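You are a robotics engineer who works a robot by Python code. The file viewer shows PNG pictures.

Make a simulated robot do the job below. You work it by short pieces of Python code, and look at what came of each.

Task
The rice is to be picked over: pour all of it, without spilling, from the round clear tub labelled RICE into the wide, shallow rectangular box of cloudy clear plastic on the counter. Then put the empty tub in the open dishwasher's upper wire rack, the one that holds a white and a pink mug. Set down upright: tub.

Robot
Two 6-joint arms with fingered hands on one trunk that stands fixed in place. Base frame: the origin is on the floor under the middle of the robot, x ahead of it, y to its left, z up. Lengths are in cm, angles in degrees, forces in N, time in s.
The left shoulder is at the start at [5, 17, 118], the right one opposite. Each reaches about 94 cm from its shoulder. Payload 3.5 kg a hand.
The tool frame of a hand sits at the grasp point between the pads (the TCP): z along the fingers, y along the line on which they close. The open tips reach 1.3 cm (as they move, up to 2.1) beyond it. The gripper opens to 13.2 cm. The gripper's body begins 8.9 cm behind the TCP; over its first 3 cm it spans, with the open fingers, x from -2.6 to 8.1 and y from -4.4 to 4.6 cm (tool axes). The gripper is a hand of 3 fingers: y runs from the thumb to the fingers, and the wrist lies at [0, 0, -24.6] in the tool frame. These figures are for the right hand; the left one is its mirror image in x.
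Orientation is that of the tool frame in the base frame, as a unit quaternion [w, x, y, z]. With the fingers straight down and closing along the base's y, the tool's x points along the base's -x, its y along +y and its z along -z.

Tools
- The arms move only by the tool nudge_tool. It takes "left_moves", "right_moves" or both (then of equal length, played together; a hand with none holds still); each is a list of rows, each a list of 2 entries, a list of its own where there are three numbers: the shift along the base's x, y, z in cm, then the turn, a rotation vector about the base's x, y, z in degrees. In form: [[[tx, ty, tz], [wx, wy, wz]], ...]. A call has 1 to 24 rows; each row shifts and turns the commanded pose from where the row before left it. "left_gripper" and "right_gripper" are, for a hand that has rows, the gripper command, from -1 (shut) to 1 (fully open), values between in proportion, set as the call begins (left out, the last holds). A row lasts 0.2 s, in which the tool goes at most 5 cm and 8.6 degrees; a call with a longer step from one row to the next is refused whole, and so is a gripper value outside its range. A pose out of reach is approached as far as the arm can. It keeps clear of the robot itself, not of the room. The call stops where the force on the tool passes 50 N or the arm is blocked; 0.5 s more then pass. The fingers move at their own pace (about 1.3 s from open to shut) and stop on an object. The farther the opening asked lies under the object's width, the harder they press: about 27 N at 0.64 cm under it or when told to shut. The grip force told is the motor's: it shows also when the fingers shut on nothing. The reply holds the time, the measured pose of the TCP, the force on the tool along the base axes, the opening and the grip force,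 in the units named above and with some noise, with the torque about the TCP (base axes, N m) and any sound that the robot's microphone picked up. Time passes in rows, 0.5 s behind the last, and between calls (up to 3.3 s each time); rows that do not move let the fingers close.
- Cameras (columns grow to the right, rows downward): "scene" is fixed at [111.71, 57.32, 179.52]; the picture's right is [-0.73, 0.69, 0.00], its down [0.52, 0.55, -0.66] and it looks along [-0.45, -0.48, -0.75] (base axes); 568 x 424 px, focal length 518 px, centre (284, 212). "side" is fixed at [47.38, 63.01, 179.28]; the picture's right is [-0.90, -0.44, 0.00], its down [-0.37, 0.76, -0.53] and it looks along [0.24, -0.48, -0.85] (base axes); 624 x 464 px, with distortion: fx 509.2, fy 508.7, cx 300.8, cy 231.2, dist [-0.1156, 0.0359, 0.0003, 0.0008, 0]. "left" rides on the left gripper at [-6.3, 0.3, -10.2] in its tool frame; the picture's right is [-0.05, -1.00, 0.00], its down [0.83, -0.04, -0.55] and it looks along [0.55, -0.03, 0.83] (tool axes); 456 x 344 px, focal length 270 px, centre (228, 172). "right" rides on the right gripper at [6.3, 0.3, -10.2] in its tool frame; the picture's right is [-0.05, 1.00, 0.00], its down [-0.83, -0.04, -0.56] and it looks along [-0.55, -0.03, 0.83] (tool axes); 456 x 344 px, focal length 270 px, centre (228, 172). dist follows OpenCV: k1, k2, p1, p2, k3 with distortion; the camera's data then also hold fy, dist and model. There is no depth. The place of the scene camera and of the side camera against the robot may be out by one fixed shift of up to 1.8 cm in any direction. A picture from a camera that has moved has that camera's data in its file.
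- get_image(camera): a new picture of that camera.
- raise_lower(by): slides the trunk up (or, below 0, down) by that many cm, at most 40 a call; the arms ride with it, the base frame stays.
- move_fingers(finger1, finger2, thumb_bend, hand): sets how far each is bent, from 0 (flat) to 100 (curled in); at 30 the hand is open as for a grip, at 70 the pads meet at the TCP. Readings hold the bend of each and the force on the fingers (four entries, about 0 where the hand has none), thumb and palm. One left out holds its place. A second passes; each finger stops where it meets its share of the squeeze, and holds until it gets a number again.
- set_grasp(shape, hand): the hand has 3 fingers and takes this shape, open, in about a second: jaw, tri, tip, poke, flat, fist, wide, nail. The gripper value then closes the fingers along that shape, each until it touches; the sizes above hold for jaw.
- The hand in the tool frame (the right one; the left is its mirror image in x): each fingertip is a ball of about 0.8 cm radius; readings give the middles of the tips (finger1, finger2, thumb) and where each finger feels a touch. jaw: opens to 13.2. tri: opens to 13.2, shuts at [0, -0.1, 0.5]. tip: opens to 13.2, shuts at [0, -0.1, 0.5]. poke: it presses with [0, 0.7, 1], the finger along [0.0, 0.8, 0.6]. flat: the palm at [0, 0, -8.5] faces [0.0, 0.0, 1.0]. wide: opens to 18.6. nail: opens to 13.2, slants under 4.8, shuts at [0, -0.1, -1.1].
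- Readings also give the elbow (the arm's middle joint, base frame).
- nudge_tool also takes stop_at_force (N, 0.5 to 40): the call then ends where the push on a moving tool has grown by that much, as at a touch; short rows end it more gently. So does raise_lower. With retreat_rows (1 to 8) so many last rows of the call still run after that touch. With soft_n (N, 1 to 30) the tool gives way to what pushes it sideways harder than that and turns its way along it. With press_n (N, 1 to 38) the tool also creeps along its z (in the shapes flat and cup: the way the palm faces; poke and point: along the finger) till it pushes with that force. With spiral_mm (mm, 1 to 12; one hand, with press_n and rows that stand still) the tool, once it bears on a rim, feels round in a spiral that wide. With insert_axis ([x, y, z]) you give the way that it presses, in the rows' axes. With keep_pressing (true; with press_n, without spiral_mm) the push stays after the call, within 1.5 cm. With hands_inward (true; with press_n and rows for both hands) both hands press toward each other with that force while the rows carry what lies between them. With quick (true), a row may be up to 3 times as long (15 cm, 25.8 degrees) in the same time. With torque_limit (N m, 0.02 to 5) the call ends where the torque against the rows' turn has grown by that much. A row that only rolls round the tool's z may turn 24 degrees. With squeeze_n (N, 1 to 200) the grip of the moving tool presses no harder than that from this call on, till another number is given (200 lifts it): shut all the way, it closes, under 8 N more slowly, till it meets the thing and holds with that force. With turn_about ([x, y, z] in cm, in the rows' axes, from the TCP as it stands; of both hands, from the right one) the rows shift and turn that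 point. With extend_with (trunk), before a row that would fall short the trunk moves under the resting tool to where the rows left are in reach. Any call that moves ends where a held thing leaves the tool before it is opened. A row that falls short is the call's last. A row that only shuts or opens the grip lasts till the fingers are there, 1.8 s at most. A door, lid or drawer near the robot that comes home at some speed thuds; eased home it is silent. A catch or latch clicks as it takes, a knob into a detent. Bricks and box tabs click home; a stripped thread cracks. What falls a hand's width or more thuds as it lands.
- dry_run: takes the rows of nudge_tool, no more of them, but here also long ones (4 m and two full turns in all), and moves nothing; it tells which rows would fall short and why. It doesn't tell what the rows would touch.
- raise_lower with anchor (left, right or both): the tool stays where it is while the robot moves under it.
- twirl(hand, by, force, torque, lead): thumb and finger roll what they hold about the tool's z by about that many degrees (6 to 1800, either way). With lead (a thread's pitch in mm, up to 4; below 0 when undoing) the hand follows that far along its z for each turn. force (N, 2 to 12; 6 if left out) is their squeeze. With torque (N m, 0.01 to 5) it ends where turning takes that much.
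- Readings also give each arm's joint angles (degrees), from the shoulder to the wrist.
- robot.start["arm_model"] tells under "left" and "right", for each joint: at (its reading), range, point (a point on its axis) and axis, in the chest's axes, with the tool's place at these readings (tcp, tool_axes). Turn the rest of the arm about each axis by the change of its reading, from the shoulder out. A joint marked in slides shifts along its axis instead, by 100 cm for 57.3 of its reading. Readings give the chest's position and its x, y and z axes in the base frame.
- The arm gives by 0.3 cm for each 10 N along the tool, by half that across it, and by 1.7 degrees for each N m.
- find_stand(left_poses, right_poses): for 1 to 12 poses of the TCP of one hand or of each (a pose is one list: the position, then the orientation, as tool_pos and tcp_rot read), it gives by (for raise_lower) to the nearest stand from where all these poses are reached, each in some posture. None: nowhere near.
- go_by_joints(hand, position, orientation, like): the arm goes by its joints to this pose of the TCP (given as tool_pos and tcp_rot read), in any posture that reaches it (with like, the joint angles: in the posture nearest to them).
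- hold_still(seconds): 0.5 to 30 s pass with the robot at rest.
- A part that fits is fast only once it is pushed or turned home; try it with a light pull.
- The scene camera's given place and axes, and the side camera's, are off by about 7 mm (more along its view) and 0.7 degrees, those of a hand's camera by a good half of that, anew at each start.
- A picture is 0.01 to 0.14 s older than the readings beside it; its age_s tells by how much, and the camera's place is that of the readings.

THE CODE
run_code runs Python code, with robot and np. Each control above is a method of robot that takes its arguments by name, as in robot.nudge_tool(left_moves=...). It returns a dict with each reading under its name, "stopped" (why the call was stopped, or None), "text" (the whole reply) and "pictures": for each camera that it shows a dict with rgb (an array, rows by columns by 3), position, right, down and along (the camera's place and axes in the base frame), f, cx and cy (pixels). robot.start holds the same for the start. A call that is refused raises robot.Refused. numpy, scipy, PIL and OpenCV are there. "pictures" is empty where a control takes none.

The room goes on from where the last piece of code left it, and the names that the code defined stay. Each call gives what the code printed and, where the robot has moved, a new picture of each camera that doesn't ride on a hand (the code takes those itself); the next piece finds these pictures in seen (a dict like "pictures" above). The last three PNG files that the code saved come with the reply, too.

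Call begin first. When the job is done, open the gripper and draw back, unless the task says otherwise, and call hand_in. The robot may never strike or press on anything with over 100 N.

Request:
begin()

```text
The code runs in /workdir/runs/start0.
time_s: 0.0
left_tool_pos: [58.29, 22.52, 116.3]
left_tcp_rot: [-0.002, -0.001, 1.0, 0.0]
left_contact_force: [0.3, -0.2, -1.2]
left_ft_torque: [-0.02, 0.0, 0.03]
left_width: 13.21
left_grip_force: 0.1
left_shape: jaw
left_bend: [30.0, 30.0, 30.0]
left_finger forces: [0.1, 0.0, 0.0, 0.0, 0.0, 0.1]
left_fingertips: [[-1.18, 7.45, 0.46], [1.14, 7.41, 0.49], [0.06, -7.5, 0.31]]
left_joint angles: [5.9, 113.4, 0.0, 9.3, 0.0, -113.4, 84.1]
left_elbow: [48.98, 21.47, 136.86]
right_tool_pos: [58.79, -32.74, 118.89]
right_tcp_rot: [0.0, 0.0, 1.0, -0.001]
right_contact_force: [-0.5, 0.1, -0.7]
right_ft_torque: [-0.01, -0.01, -0.01]
right_width: 13.19
right_grip_force: 0.0
right_shape: jaw
right_bend: [30.0, 30.0, 30.0]
right_finger forces: [0.0, 0.0, 0.0, 0.1, 0.0, 0.0]
right_fingertips: [[1.18, 7.37, 0.53], [-1.27, 7.41, 0.41], [-0.01, -7.45, 0.41]]
right_joint angles: [16.3, 114.7, 0.0, 11.2, -0.1, -114.6, -106.3]
right_elbow: [50.03, -29.96, 139.49]
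trunk travel left (down, up): [-66.5, 4.5]
chest position: [0.12, 0.03, 117.98]
chest axes: [[1.0, -0.0002, -0.001], [0.0002, 1.0, 0.0001], [0.001, -0.0001, 1.0]]
at 0 s; pictures: scene, side
```

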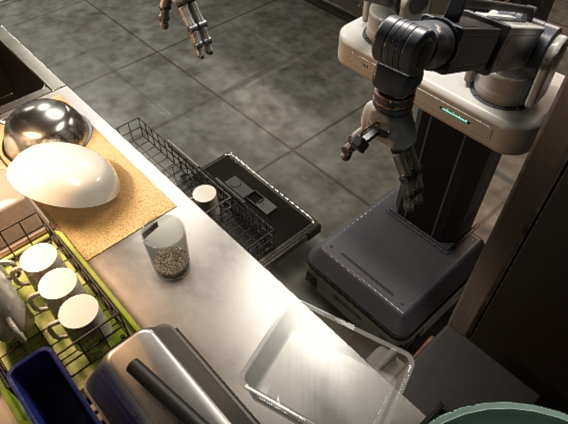

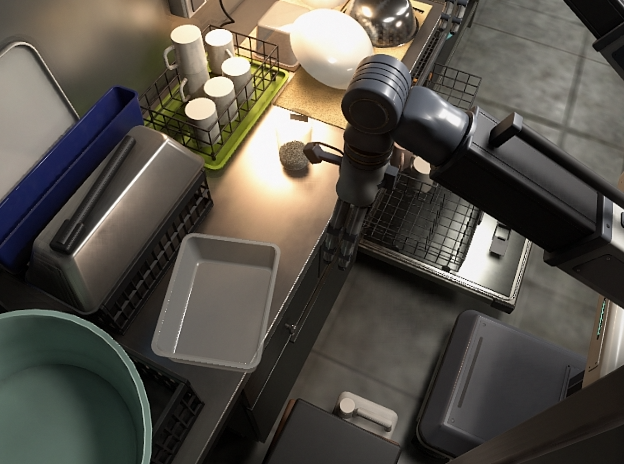

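```python
from PIL import Image
import json
def save(p,name,scale=2):
    im=Image.fromarray(np.asarray(p['rgb']).astype(np.uint8))
    im=im.resize((int(im.width*scale),int(im.height*scale)),Image.LANCZOS)
    im.save(name)
def pic(c):
    r=robot.get_image(camera=c)
    return r['pictures'][c]
P={}
for c in ['scene','side','left','right']:
    P[c]=pic(c)
    print(c,{k:v for k,v in P[c].items() if k!='rgb'})
print(robot.start['arm_model'])
print(robot.start.keys())
save(P['left'],'left.png');save(P['right'],'right.png');save(P['scene'],'scene.png',2.5)
```

```text
scene {'position': array([111.71,  57.32, 179.52]), 'right': array([-0.7266,  0.6871,  0.    ]), 'down': array([ 0.5166,  0.5463, -0.6592]), 'along': array([-0.453 , -0.479 , -0.7519]), 'f': 518.3, 'cx': 284.0, 'cy': 212.0, 'age_s': 0.077}
side {'position': array([ 47.38,  63.01, 179.28]), 'right': array([-0.8973, -0.4413,  0.    ]), 'down': array([-0.3731,  0.7587, -0.534 ]), 'along': array([ 0.2357, -0.4792, -0.8455]), 'f': 509.2, 'cx': 300.8, 'cy': 231.2, 'fy': 508.7, 'dist': array([-0.1156,  0.0359,  0.0003,  0.0008,  0.    ]), 'model': 'radial', 'age_s': 0.059}
left {'position': array([ 64.64,  22.76, 126.54]), 'right': array([ 0.0523, -0.9987, -0.001 ]), 'down': array([-0.83  , -0.044 ,  0.5561]), 'along': array([-0.5554, -0.0282, -0.8311]), 'f': 269.5, 'cx': 228.0, 'cy': 172.0, 'age_s': 0.043}
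right {'position': array([ 52.64, -32.32, 129.11]), 'right': array([5.000e-02, 9.988e-01, 5.000e-04]), 'down': array([ 0.8312, -0.0418,  0.5543]), 'along': array([ 0.5536, -0.0274, -0.8323]), 'f': 269.5, 'cx': 228.0, 'cy': 172.0, 'age_s': 0.024}
{'left': {'at': [5.87, 113.37, 0.0, 9.29, 0.0, -113.37, 84.12], 'range': [[-107.0, 107.0], [38.0, 138.0], [0.0, 0.0], [0.0, 16.0], [-164.0, 164.0], [-115.0, 115.0], [-172.0, 172.0]], 'point': [[4.9, 17.01, -12.92], [4.88, 17.01, 0.08], [32.27, 19.83, 12.0], [48.89, 21.54, 19.24], [48.89, 21.54, 19.24], [58.02, 22.48, 23.22], [58.02, 22.48, 16.72]], 'axis': [[-0.001, 0.0001, 1.0], [0.1023, -0.9948, 0.0002], [0.0, 0.0, 0.0], [0.9128, 0.0939, 0.3975], [-0.9128, -0.0939, -0.3975], [0.1023, -0.9948, 0.0002], [-0.001, 0.0001, 1.0]], 'slides': [False, False, False, True, False, False, False], 'tcp': [58.04, 22.48, -1.41], 'tool_axes': [[-1.0, 0.0002, -0.001], [0.0002, 1.0, -0.0001], [0.001, -0.0001, -1.0]]}, 'right': {'at': [16.27, 114.68, 0.0, 11.21, -0.05, -114.6, -106.32], 'range': [[-107.0, 107.0], [38.0, 138.0], [0.0, 0.0], [0.0, 16.0], [-164.0, 164.0], [-115.0, 115.0], [-172.0, 172.0]], 'point': [[4.9, -16.99, -12.92], [4.88, -16.99, 0.08], [31.04, -24.62, 12.63], [49.84, -30.11, 21.65], [49.84, -30.11, 21.65], [58.55, -32.65, 25.84], [58.57, -32.66, 19.34]], 'axis': [[0.001, -0.0001, -1.0], [-0.2801, -0.96, -0.0002], [0.0, 0.0, 0.0], [0.8719, -0.2545, 0.4184], [0.8719, -0.2545, 0.4184], [-0.2805, -0.9599, 0.0007], [0.002, -0.0013, -1.0]], 'slides': [False, False, False, True, False, False, False], 'tcp': [58.6, -32.68, 1.2], 'tool_axes': [[-1.0, -0.0006, -0.002], [-0.0006, 1.0, -0.0013], [0.002, -0.0013, -1.0]]}}
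dict_keys(['stopped', 'text', 'time_s', 'left_tool_pos', 'left_tcp_rot', 'left_contact_force', 'left_ft_torque', 'left_width', 'left_grip_force', 'left_shape', 'left_bend', 'left_finger forces', 'left_fingertips', 'left_joint angles', 'left_elbow', 'right_tool_pos', 'right_tcp_rot', 'right_contact_force', 'right_ft_torque', 'right_width', 'right_grip_force', 'right_shape', 'right_bend', 'right_finger forces', 'right_fingertips', 'right_joint angles', 'right_elbow', 'trunk travel left (down, up)', 'chest position', 'chest axes', 'pictures', 'arm_model'])
at 0 s; pictures: left.png, right.png, scene.png
```

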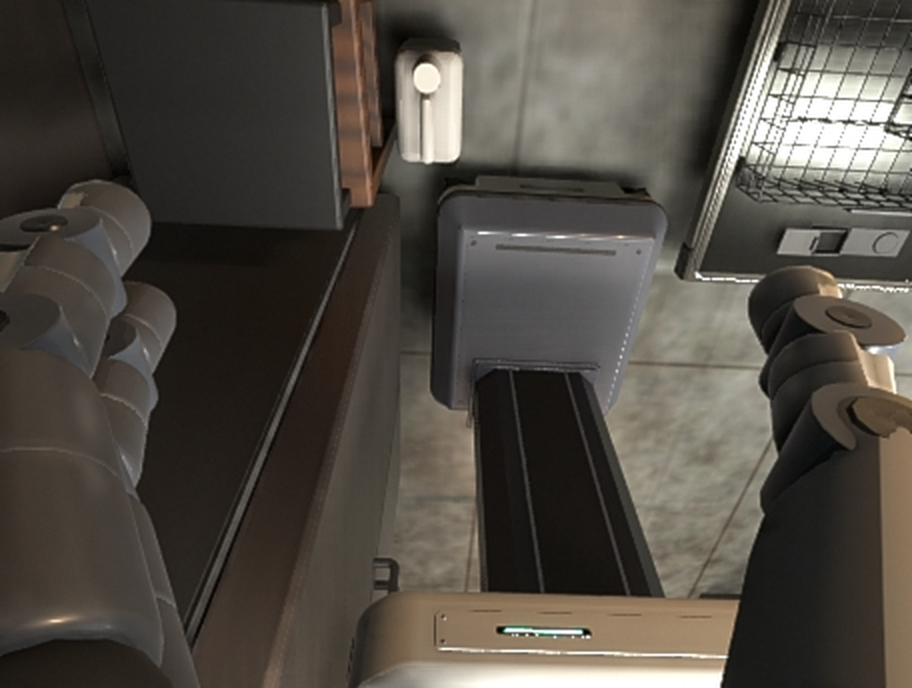

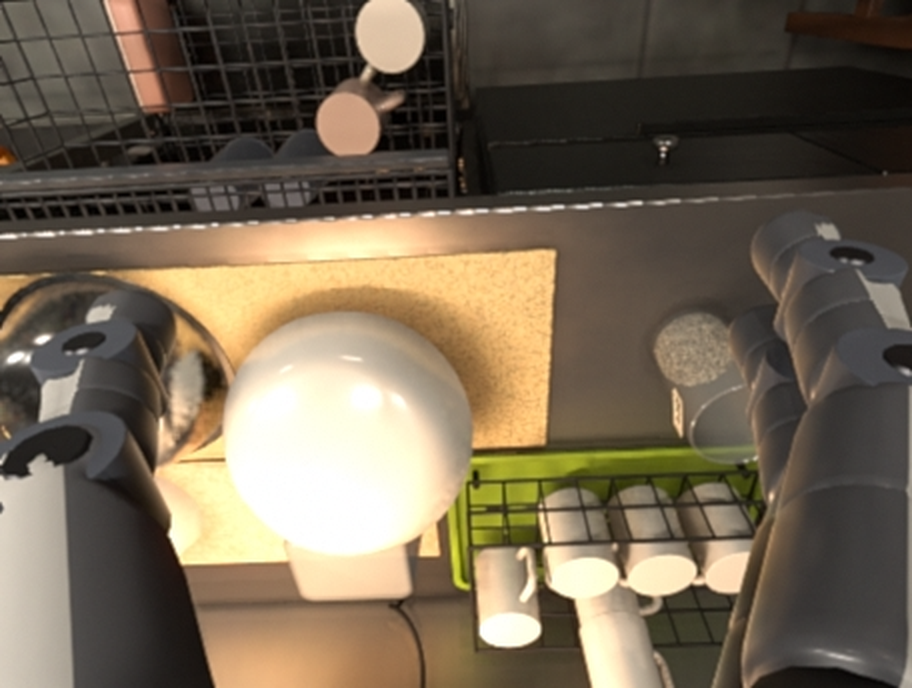

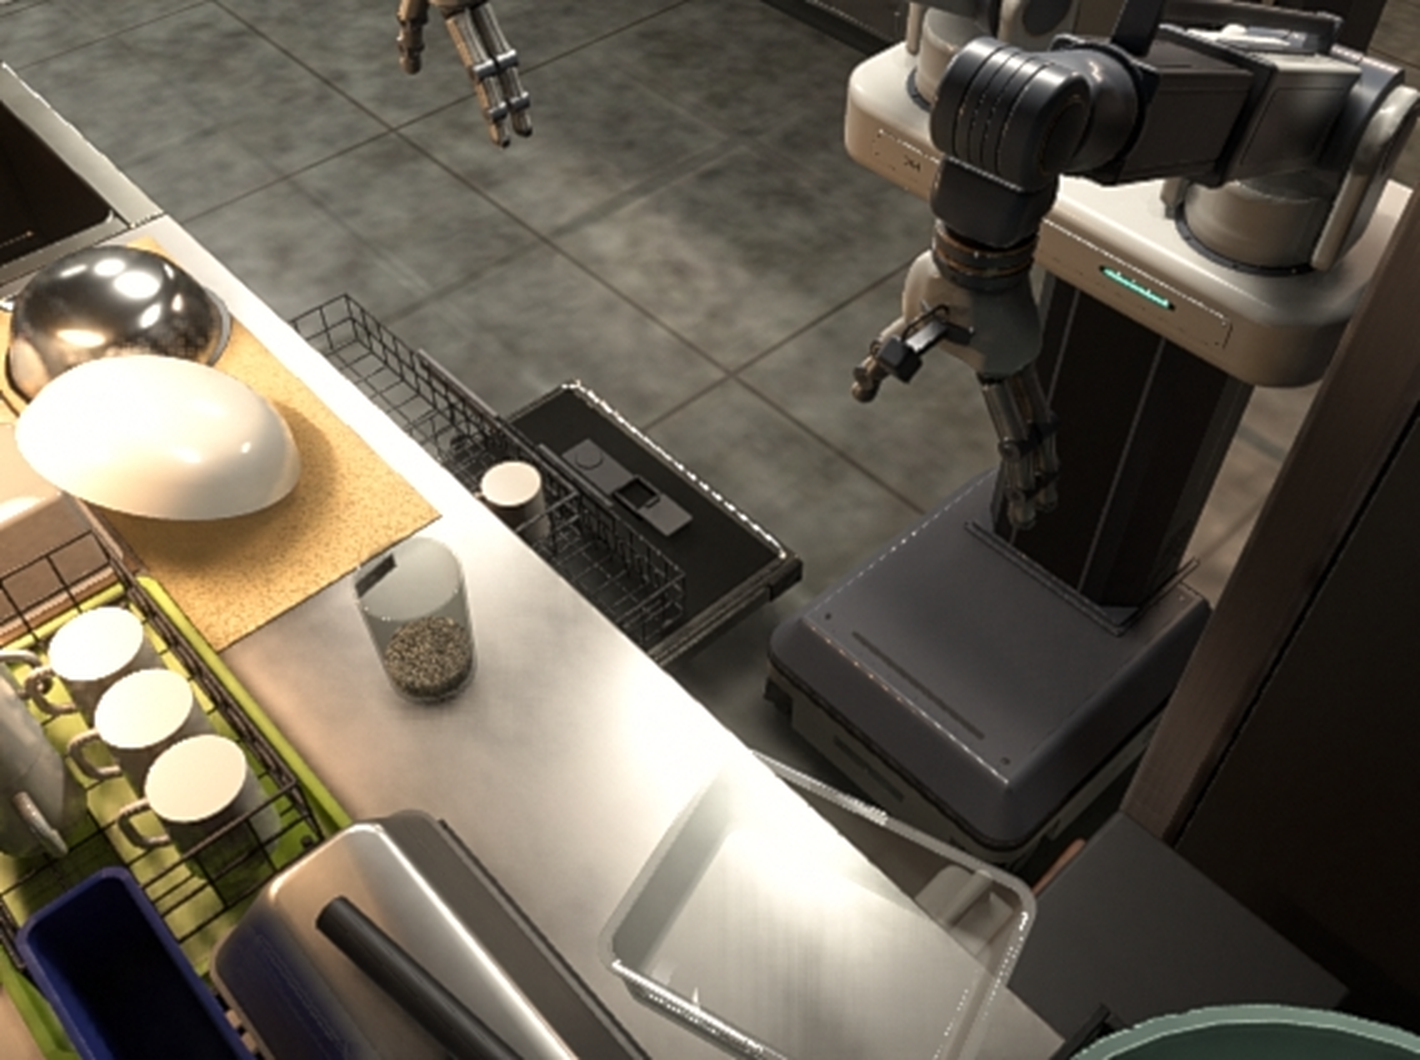

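```python
import cv2
from scipy.spatial.transform import Rotation as Rot
def ray(p,u,v):
    if 'dist' in p:
        K=np.array([[p['f'],0,p['cx']],[0,p['fy'],p['cy']],[0,0,1]])
        x,y=cv2.undistortPoints(np.array([[[u,v]]],float),K,np.array(p['dist']))[0,0]
    else:
        x=(u-p['cx'])/p['f'];y=(v-p['cy'])/p['f']
    d=x*np.array(p['right'])+y*np.array(p['down'])+np.array(p['along'])
    return np.array(p['position']),d/np.linalg.norm(d)
def proj(p,X):
    X=np.atleast_2d(np.array(X,float))-np.array(p['position'])
    z=X@p['along'];x=X@p['right']/z;y=X@p['down']/z
    if 'dist' in p:
        k1,k2,p1,p2,k3=p['dist'];r2=x*x+y*y;s=1+k1*r2+k2*r2**2+k3*r2**3
        x,y=x*s+2*p1*x*y+p2*(r2+2*x*x),y*s+p1*(r2+2*y*y)+2*p2*x*y
        return np.c_[p['cx']+p['f']*x,p['cy']+p['fy']*y]
    return np.c_[p['cx']+p['f']*x,p['cy']+p['f']*y]
def onz(p,u,v,z):
    o,d=ray(p,u,v);return o+d*(z-o[2])/d[2]
def tri(*obs):
    A=np.zeros((3,3));b=np.zeros(3);L=[]
    for p,u,v in obs:
        o,d=ray(p,u,v);M=np.eye(3)-np.outer(d,d);A+=M;b+=M@o;L.append((o,M))
    X=np.linalg.solve(A,b)
    return X.round(2),[round(float(np.linalg.norm(M@(X-o))),2) for o,M in L]
from PIL import ImageDraw
def crop(p,box,name,scale=6,grid=10,pts=None,gamma=1.0):
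    a=np.asarray(p['rgb']).astype(float)
    a=(255*(a/255)**gamma).astype(np.uint8)
    im=Image.fromarray(a).crop(box)
    im=im.resize((int(im.width*scale),int(im.height*scale)),Image.BICUBIC)
    d=ImageDraw.Draw(im)
    if grid:
        for x in range((box[0]//grid+1)*grid,box[2],grid):
            X=(x-box[0]+.5)*scale; d.line([X,0,X,8],fill=(255,0,0)); d.text((X-8,9),str(x),fill=(255,0,0))
        for y in range((box[1]//grid+1)*grid,box[3],grid):
            Y=(y-box[1]+.5)*scale; d.line([0,Y,8,Y],fill=(255,0,0)); d.text((10,Y-5),str(y),fill=(255,0,0))
    if pts is not None:
        for u,v in pts:
            X=(u-box[0]+.5)*scale;Y=(v-box[1]+.5)*scale
            d.ellipse([X-1.5,Y-1.5,X+1.5,Y+1.5],fill=(0,255,255))
    im.save(name)
np.set_printoptions(precision=2,suppress=True)
P0=dict(P)
crop(P['scene'],(120,190,220,300),'a.png',8)
crop(P['side'],(250,90,350,200),'b.png',8)
save(P['side'],'c.png',2.3)
```

```text
at 0 s; pictures: a.png, b.png, c.png
```

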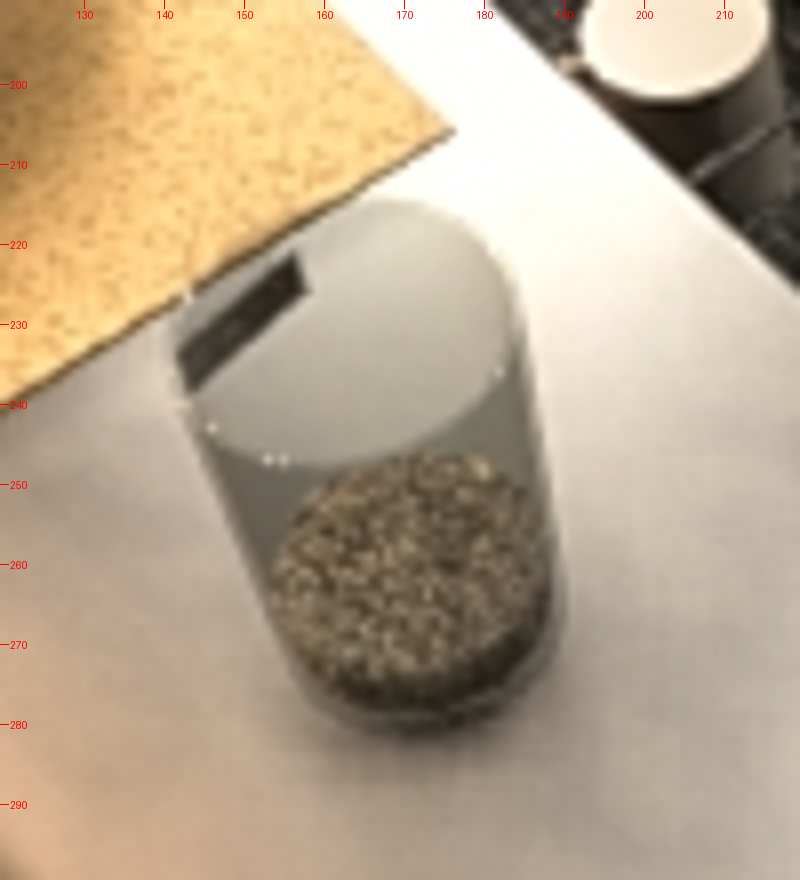

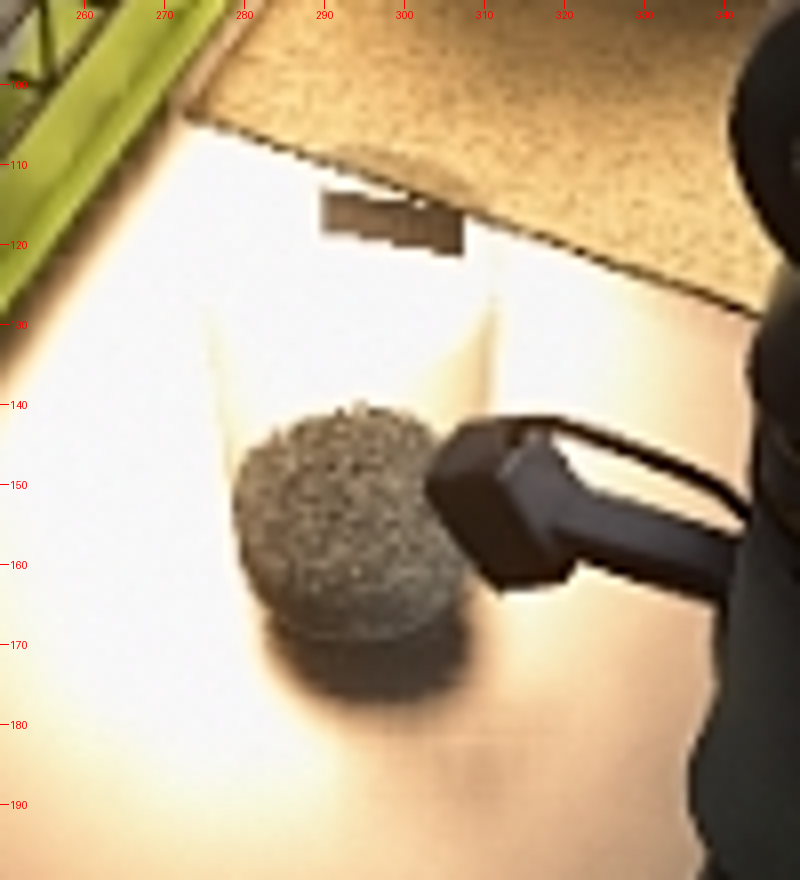

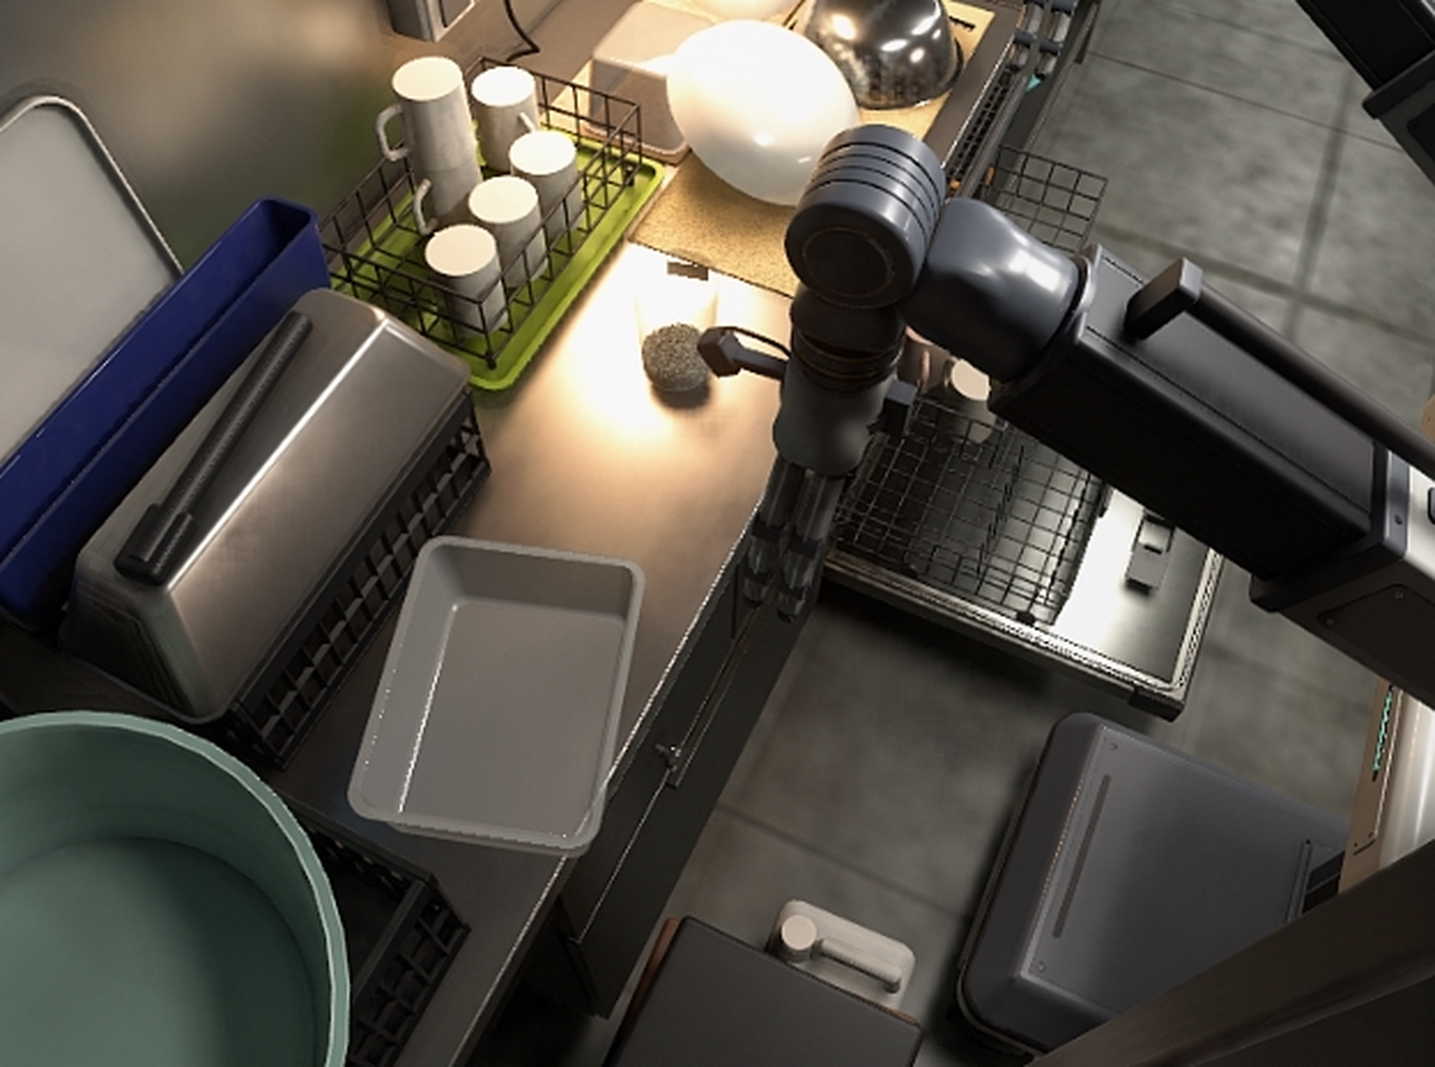

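```python
S,D,R_,L_=P0['scene'],P0['side'],P0['right'],P0['left']
print('mat corner near',tri((S,176.3,205.7),(R_,277.5,124.7)))
print('mat corner far',tri((S,87.5,260),(D,272.5,104),(R_,273.5,222.5)))
print('rice top',tri((S,170.3,260),(D,293.5,153),(R_,346,174)))
print('white mug',tri((S,204,193.5),(R_,195,17),(D,421.5,165)))
print('box corners')
print(tri((S,243,377),(D,186,234)))
print(tri((S,298,301),(D,279,246)))
print(tri((S,412,358),(D,257,369)))
crop(R_,(300,130,400,250),'a.png',8)
crop(R_,(0,0,260,130),'b.png',5,gamma=0.6)
crop(S,(100,100,330,280),'c.png',6,gamma=0.6)
```

```text
mat corner near (array([ 72.44, -24.01,  83.83]), [0.6, 0.6])
mat corner far (array([ 97.27, -23.6 ,  84.13]), [0.78, 0.96, 0.5])
rice top (array([84.04, -9.95, 85.08]), [0.85, 1.11, 0.59])
white mug (array([ 56.5 , -38.32,  65.  ]), [1.41, 0.99, 1.31])
box corners
(array([91.22, 25.43, 94.22]), [0.01, 0.01])
(array([73.49, 20.28, 93.83]), [0.68, 0.68])
(array([66.08, 42.58, 91.73]), [0.18, 0.18])
at 0 s; pictures: a.png, b.png, c.png
```

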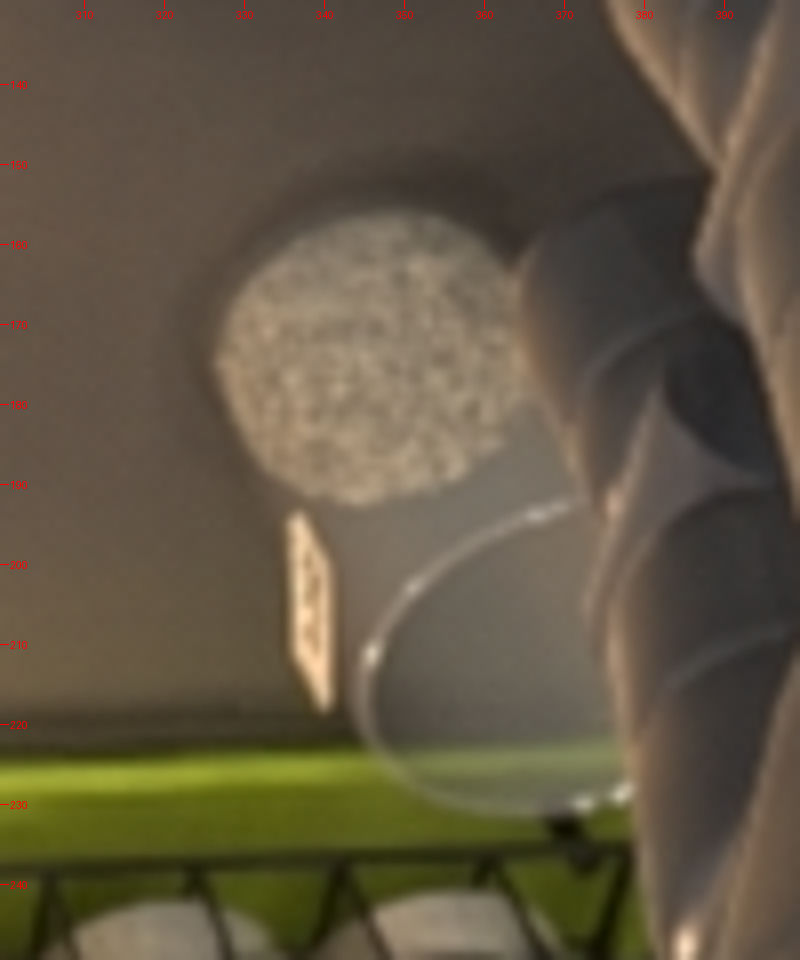

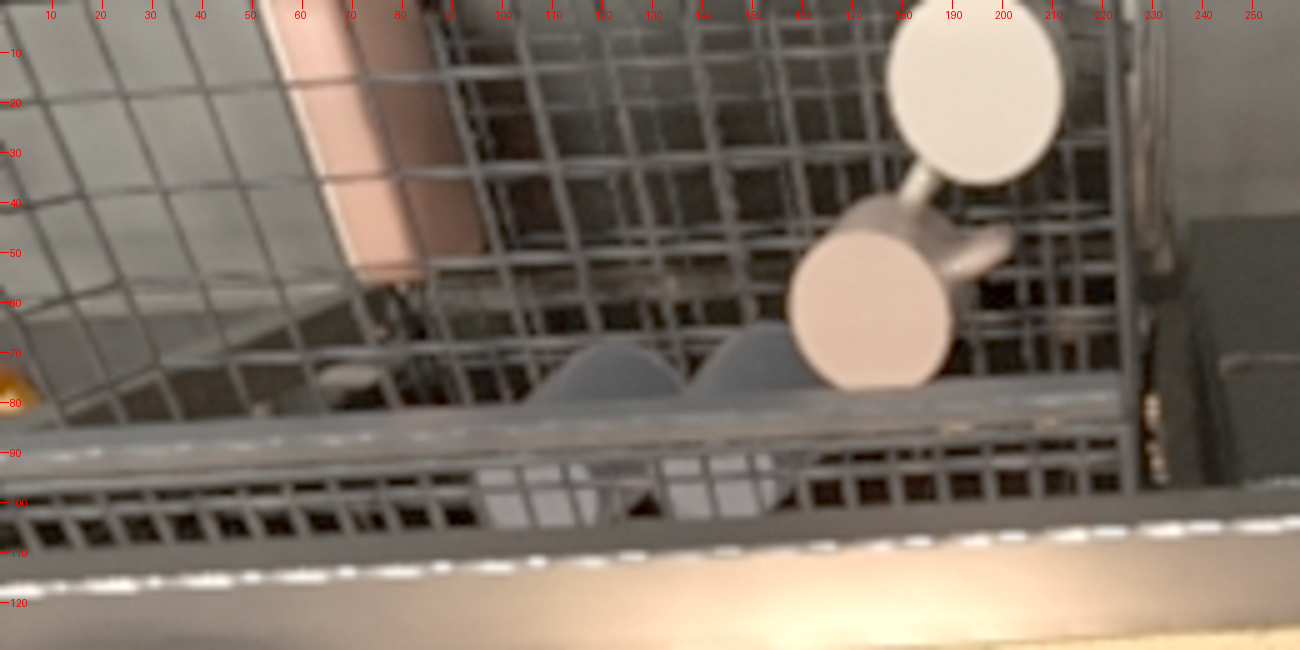

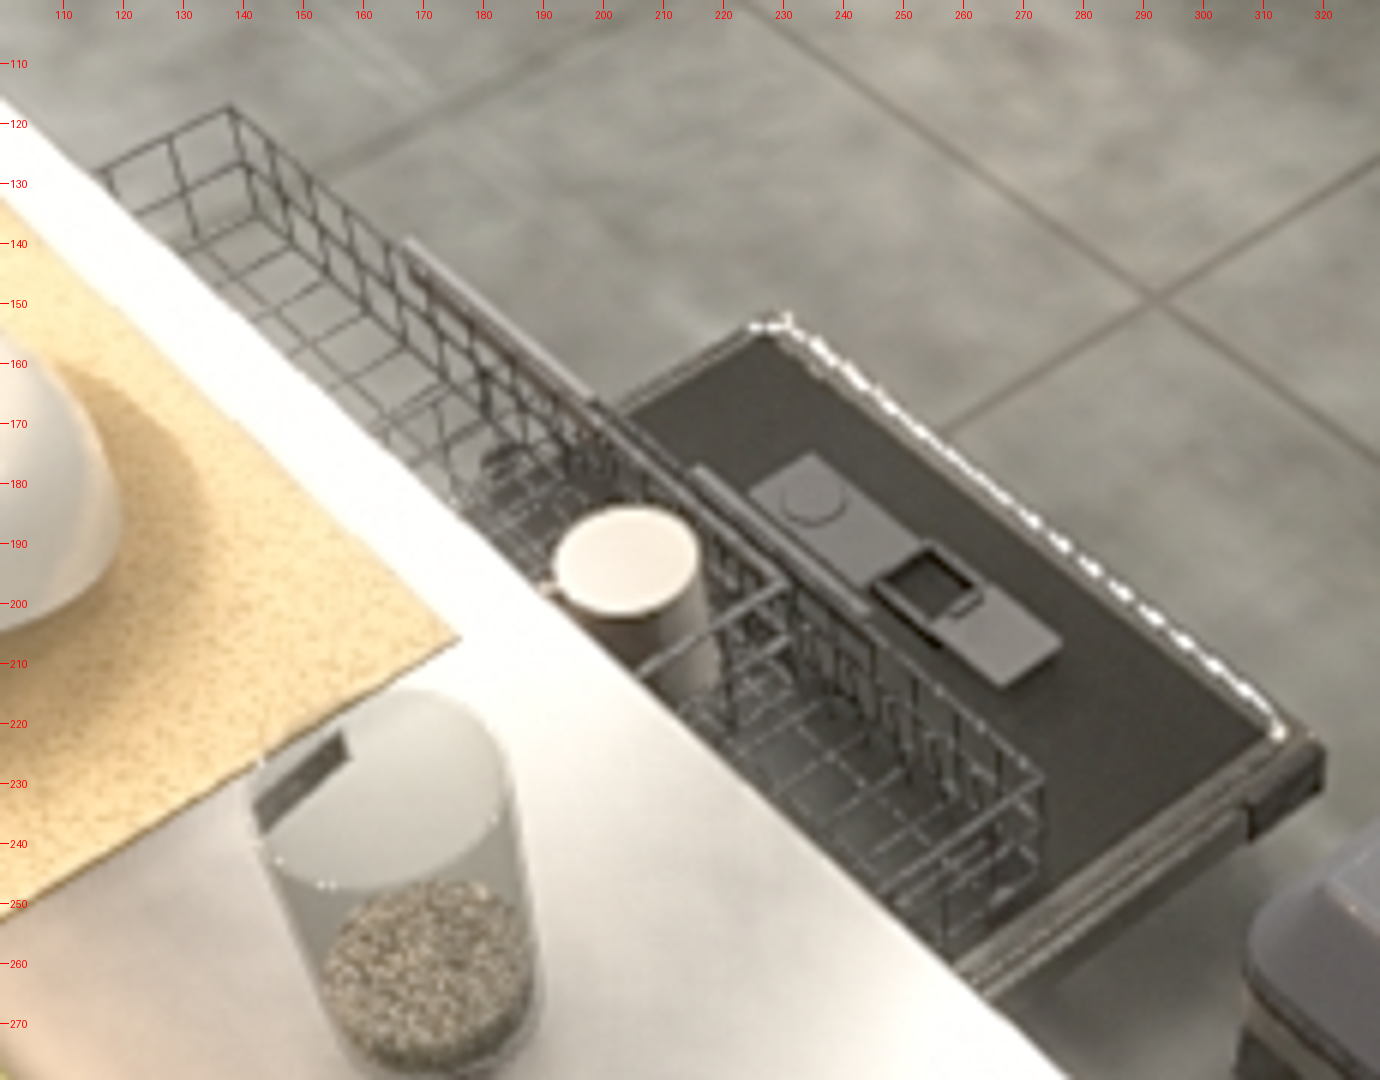

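```python
last=robot.start
def q2R(q): return Rot.from_quat([q[1],q[2],q[3],q[0]])
def R2q(R):
    x,y,z,w=R.as_quat();return [w,x,y,z]
def pose(h):
    return np.array(last[h+'_tool_pos'],float),q2R(last[h+'_tcp_rot'])
def rows_to(p0,R0,p1,R1,step=3.0,ang=6.0,n=None):
    dp=np.array(p1,float)-p0; w=np.degrees((R1*R0.inv()).as_rotvec())
    if n is None: n=max(1,int(np.ceil(max(np.linalg.norm(dp)/step,np.linalg.norm(w)/ang))))
    return [[list(map(float,dp/n)),list(map(float,w/n))] for _ in range(n)]
def show(h):
    r=last
    print(h,'t',r.get('time_s'),'stop',r.get('stopped'),'pos',r[h+'_tool_pos'],'q',r[h+'_tcp_rot'],'F',r[h+'_contact_force'],'T',r[h+'_ft_torque'],'w',r[h+'_width'],'g',r[h+'_grip_force'],'J',r[h+'_joint angles'],'chest',r['chest position'])
    for l in r['text'].split('\n'):
        if any(k in l.lower() for k in ['sound','heard','short','micro']): print('  !!',l)
def run(h,rows,**kw):
    global last
    for i in range(0,len(rows),24):
        last=robot.nudge_tool(**{h+'_moves':rows[i:i+24]},**kw)
        if last['stopped']: break
    show(h);return last
def move(h,p1,R1=None,step=3.0,ang=6.0,dry=False,**kw):
    p0,R0=pose(h)
    if R1 is None:R1=R0
    if p1 is None:p1=p0
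    rows=rows_to(p0,R0,p1,R1,step,ang)
    if dry:
        print(robot.dry_run(**{h+'_moves':rows[:24] if len(rows)<=24 else rows_to(p0,R0,p1,R1,n=24)})['text']);return
    return run(h,rows,**kw)
DOWN=q2R([0,0,1,0])
move('right',[42,-55,105],DOWN,dry=True)
move('right',[42,-55,105],DOWN)
P1=pic('right');save(P1,'a.png',2.5)
print(last['text'])
```

```text
every row is in reach
right fingertips at the last pose, as now bent (base frame): [[40.7, -47.5, 104.7], [43.1, -47.5, 104.7], [41.9, -62.4, 104.8]]
right t 3.3 stop None pos [41.85, -54.84, 105.15] q [0.0, 0.0, 1.0, 0.0] F [0.2, -1.2, -0.6] T [-0.02, 0.0, 0.0] w 13.19 g 0.1 J [45.9, 102.8, 0.0, 6.9, 0.0, -102.8, -135.9] chest [0.09, -0.01, 117.98]
time_s: 3.3
left_tool_pos: [58.24, 22.47, 116.29]
left_tcp_rot: [-0.002, -0.001, 1.0, 0.0]
left_contact_force: [0.2, 0.2, 0.1]
left_ft_torque: [0.02, -0.02, 0.02]
left_width: 13.21
left_grip_force: 0.1
left_shape: jaw
left_bend: [30.0, 30.0, 30.0]
left_finger forces: [0.1, 0.0, 0.1, 0.0, 0.0, 0.0]
left_fingertips: [[-1.18, 7.45, 0.46], [1.14, 7.41, 0.49], [0.06, -7.5, 0.31]]
left_joint angles: [5.8, 113.3, 0.0, 9.3, 0.0, -113.4, 84.1]
left_elbow: [48.98, 21.47, 136.86]
right_tool_pos: [41.85, -54.84, 105.15]
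right_tcp_rot: [0.0, 0.0, 1.0, 0.0]
right_contact_force: [0.2, -1.2, -0.6]
right_ft_torque: [-0.02, 0.0, 0.0]
right_width: 13.19
right_grip_force: 0.1
right_shape: jaw
right_bend: [30.0, 30.0, 30.0]
right_finger forces: [0.1, 0.0, 0.1, 0.0, 0.0, 0.0]
right_fingertips: [[1.18, 7.37, 0.53], [-1.27, 7.41, 0.41], [-0.01, -7.45, 0.41]]
right_joint angles: [45.9, 102.8, 0.0, 6.9, 0.0, -102.8, -135.9]
right_elbow: [35.17, -47.98, 127.45]
right joints allow a turn about the tool's z of: [300.0, -30.0]
trunk travel left (down, up): [-66.5, 4.5]
chest position: [0.09, -0.01, 117.98]
chest axes: [[1.0, 0.0, -0.0008], [0.0, 1.0, 0.0004], [0.0008, -0.0004, 1.0]]
at 3 s; pictures: scene, side, a.png
```

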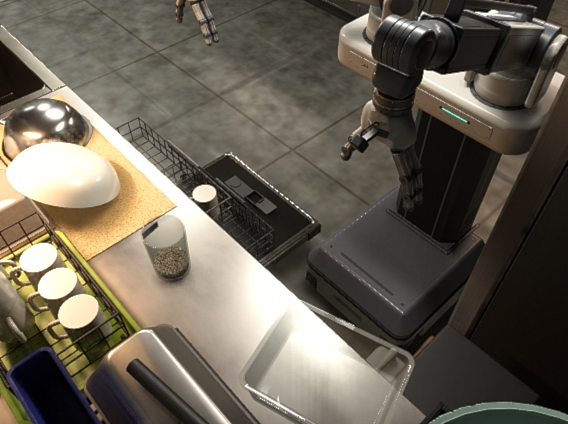

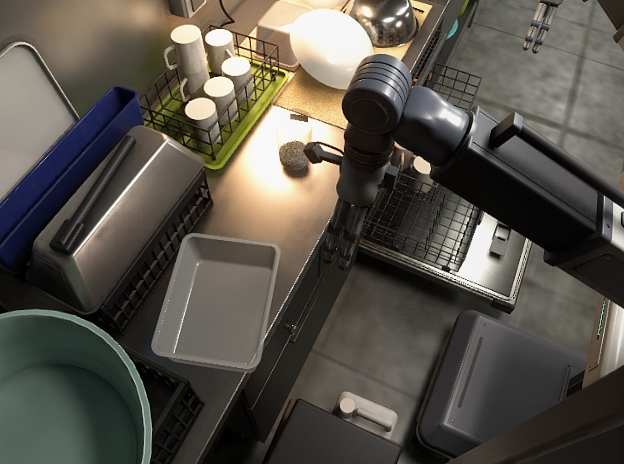

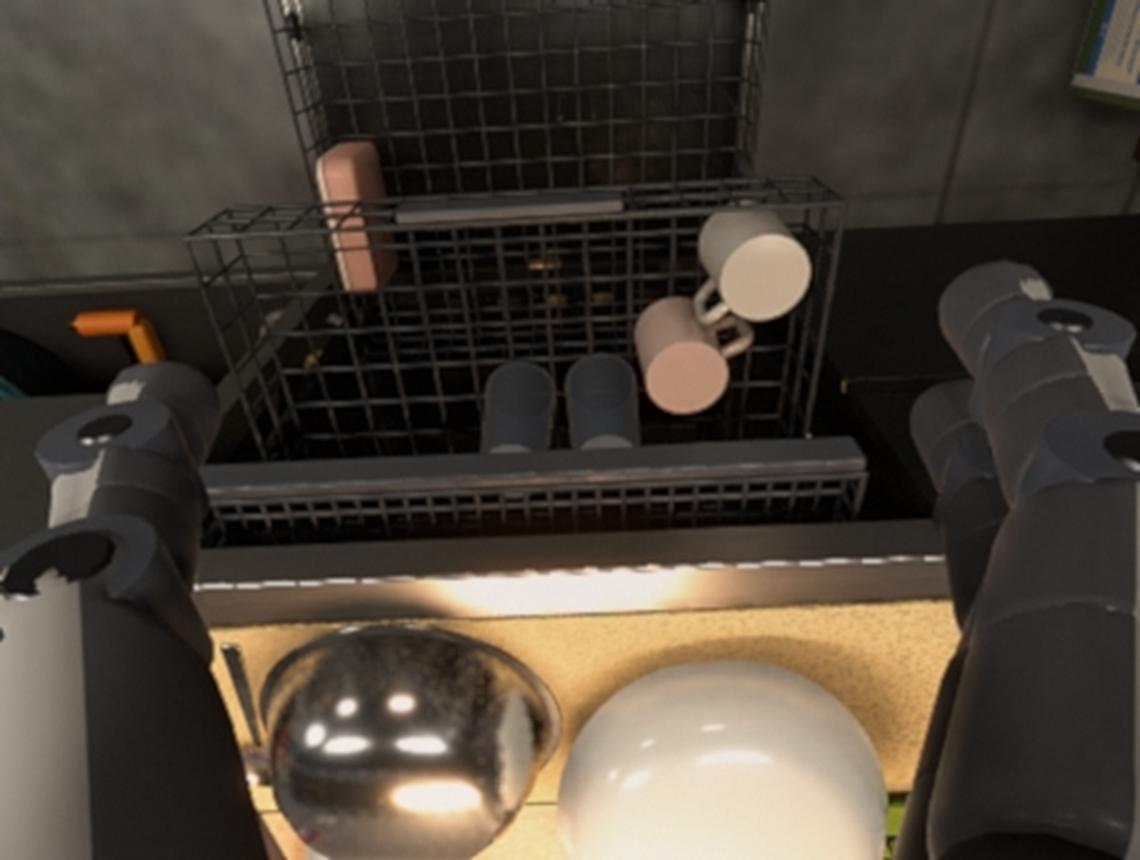

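```python
def RH(pitch,yaw=0,roll=0):
    # right hand: fingers point at heading yaw, pitched down by pitch; camera on top; roll about tool z
    R0=Rot.from_matrix(np.array([[0,0,1],[0,-1,0],[1,0,0]],float).T)
    return Rot.from_euler('z',yaw,degrees=True)*Rot.from_euler('y',pitch,degrees=True)*R0*Rot.from_euler('z',roll,degrees=True)
print(RH(0).as_matrix())
rows=[[[0,0,0],[0,0,-15.0]] for _ in range(12)]
print(robot.dry_run(right_moves=rows)['text'])
run('right',rows)
move('right',[54,-60,95],RH(57))
P2=pic('right');save(P2,'a.png',2.5)
```

```text
[[ 0.  0.  1.]
 [ 0. -1.  0.]
 [ 1.  0.  0.]]
every row is in reach
right fingertips at the last pose, as now bent (base frame): [[43.1, -62.3, 104.7], [40.7, -62.3, 104.7], [41.9, -47.4, 104.8]]
right t 6.2 stop None pos [41.9, -54.93, 105.31] q [0.003, 1.0, 0.0, -0.002] F [-0.1, -0.6, -0.4] T [-0.01, 0.03, 0.0] w 13.19 g 0.0 J [45.7, 102.9, 0.0, 6.9, -0.2, -102.7, 44.3] chest [0.09, 0.0, 117.97]
right t 7.8 stop None pos [54.1, -60.17, 95.03] q [-0.004, 0.959, 0.001, 0.283] F [0.6, 0.3, 0.6] T [-0.01, 0.02, -0.01] w 13.19 g 0.0 J [50.6, 87.8, 0.0, 8.1, 27.2, -68.2, 33.4] chest [0.04, -0.19, 117.96]
at 8 s; pictures: scene, side, a.png
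```

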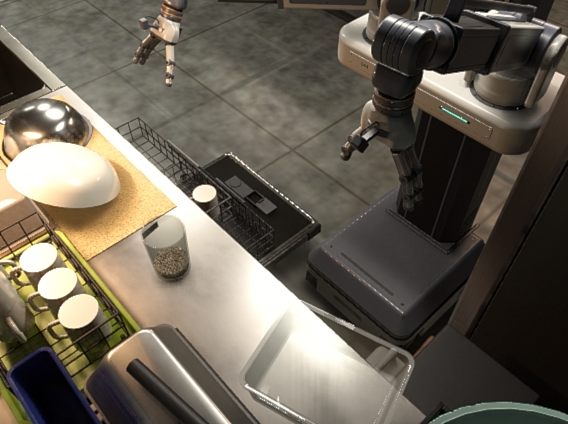

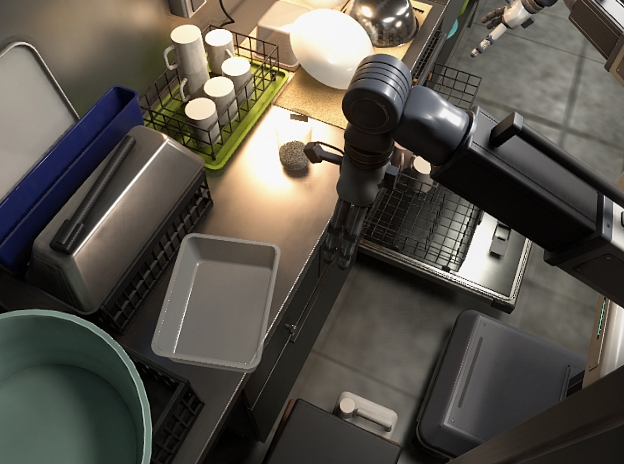

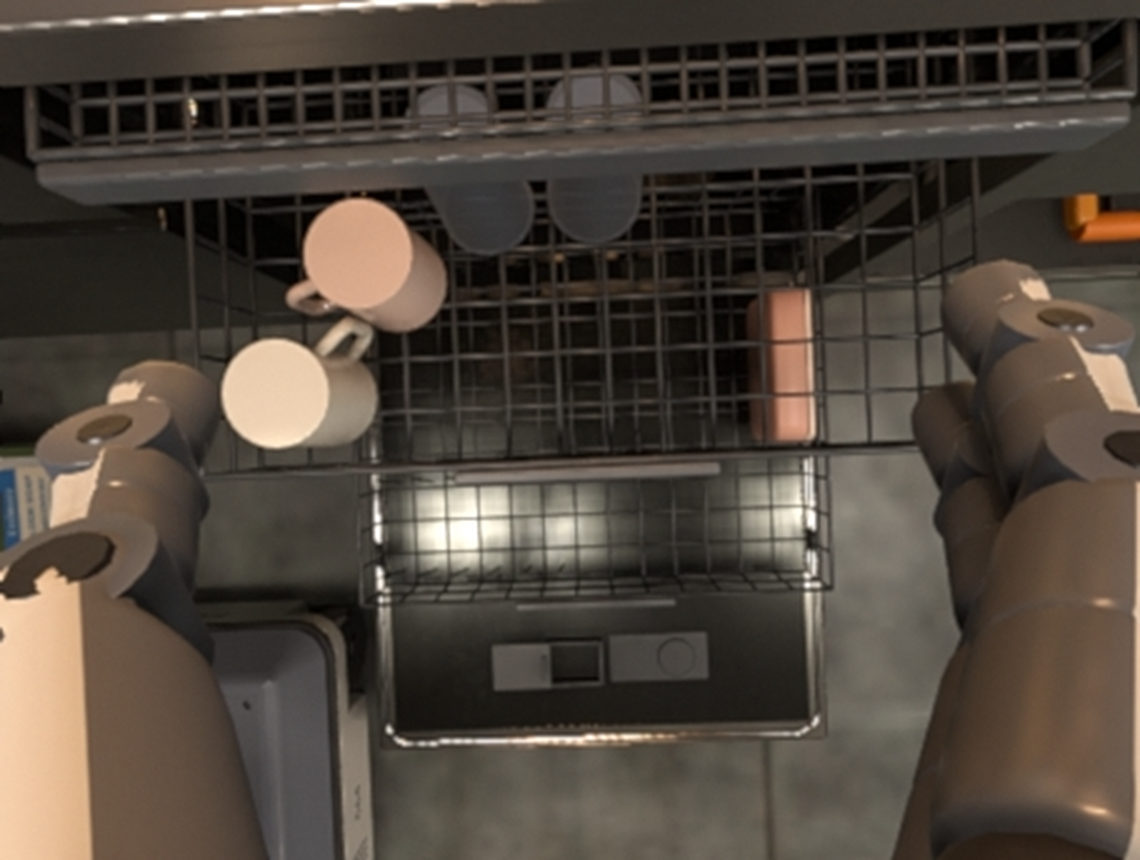

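```python
move('right',[52,-66,83],RH(57))
P3=pic('right');save(P3,'a.png',2.5)
move('right',[52,-52,83],RH(57))
P4=pic('right');save(P4,'b.png',2.5)
for p in (P1,P2,P3,P4):print(p['position'],p['along'])
```

```text
right t 9.3 stop None pos [51.83, -66.02, 82.88] q [-0.002, 0.958, 0.001, 0.286] F [-0.2, 0.1, 0.2] T [-0.03, -0.02, 0.04] w 13.19 g 0.1 J [55.9, 76.4, 0.0, 10.9, 31.7, -60.4, 21.9] chest [0.03, -0.19, 117.96]
right t 10.8 stop None pos [51.97, -51.77, 83.03] q [0.001, 0.958, -0.002, 0.285] F [0.0, 0.5, 0.3] T [0.05, 0.02, 0.0] w 13.19 g 0.0 J [46.0, 73.4, 0.0, 4.7, 29.4, -52.6, 30.5] chest [0.03, -0.16, 117.96]
[ 35.54 -54.52 115.38] [ 0.55 -0.03 -0.83]
[ 53.87 -60.74 106.94] [-0.02  0.04 -1.  ]
[ 51.55 -66.36  94.81] [-0.01  0.03 -1.  ]
[ 51.65 -51.97  94.71] [-0.01  0.03 -1.  ]
at 11 s; pictures: scene, side, a.png, b.png
```

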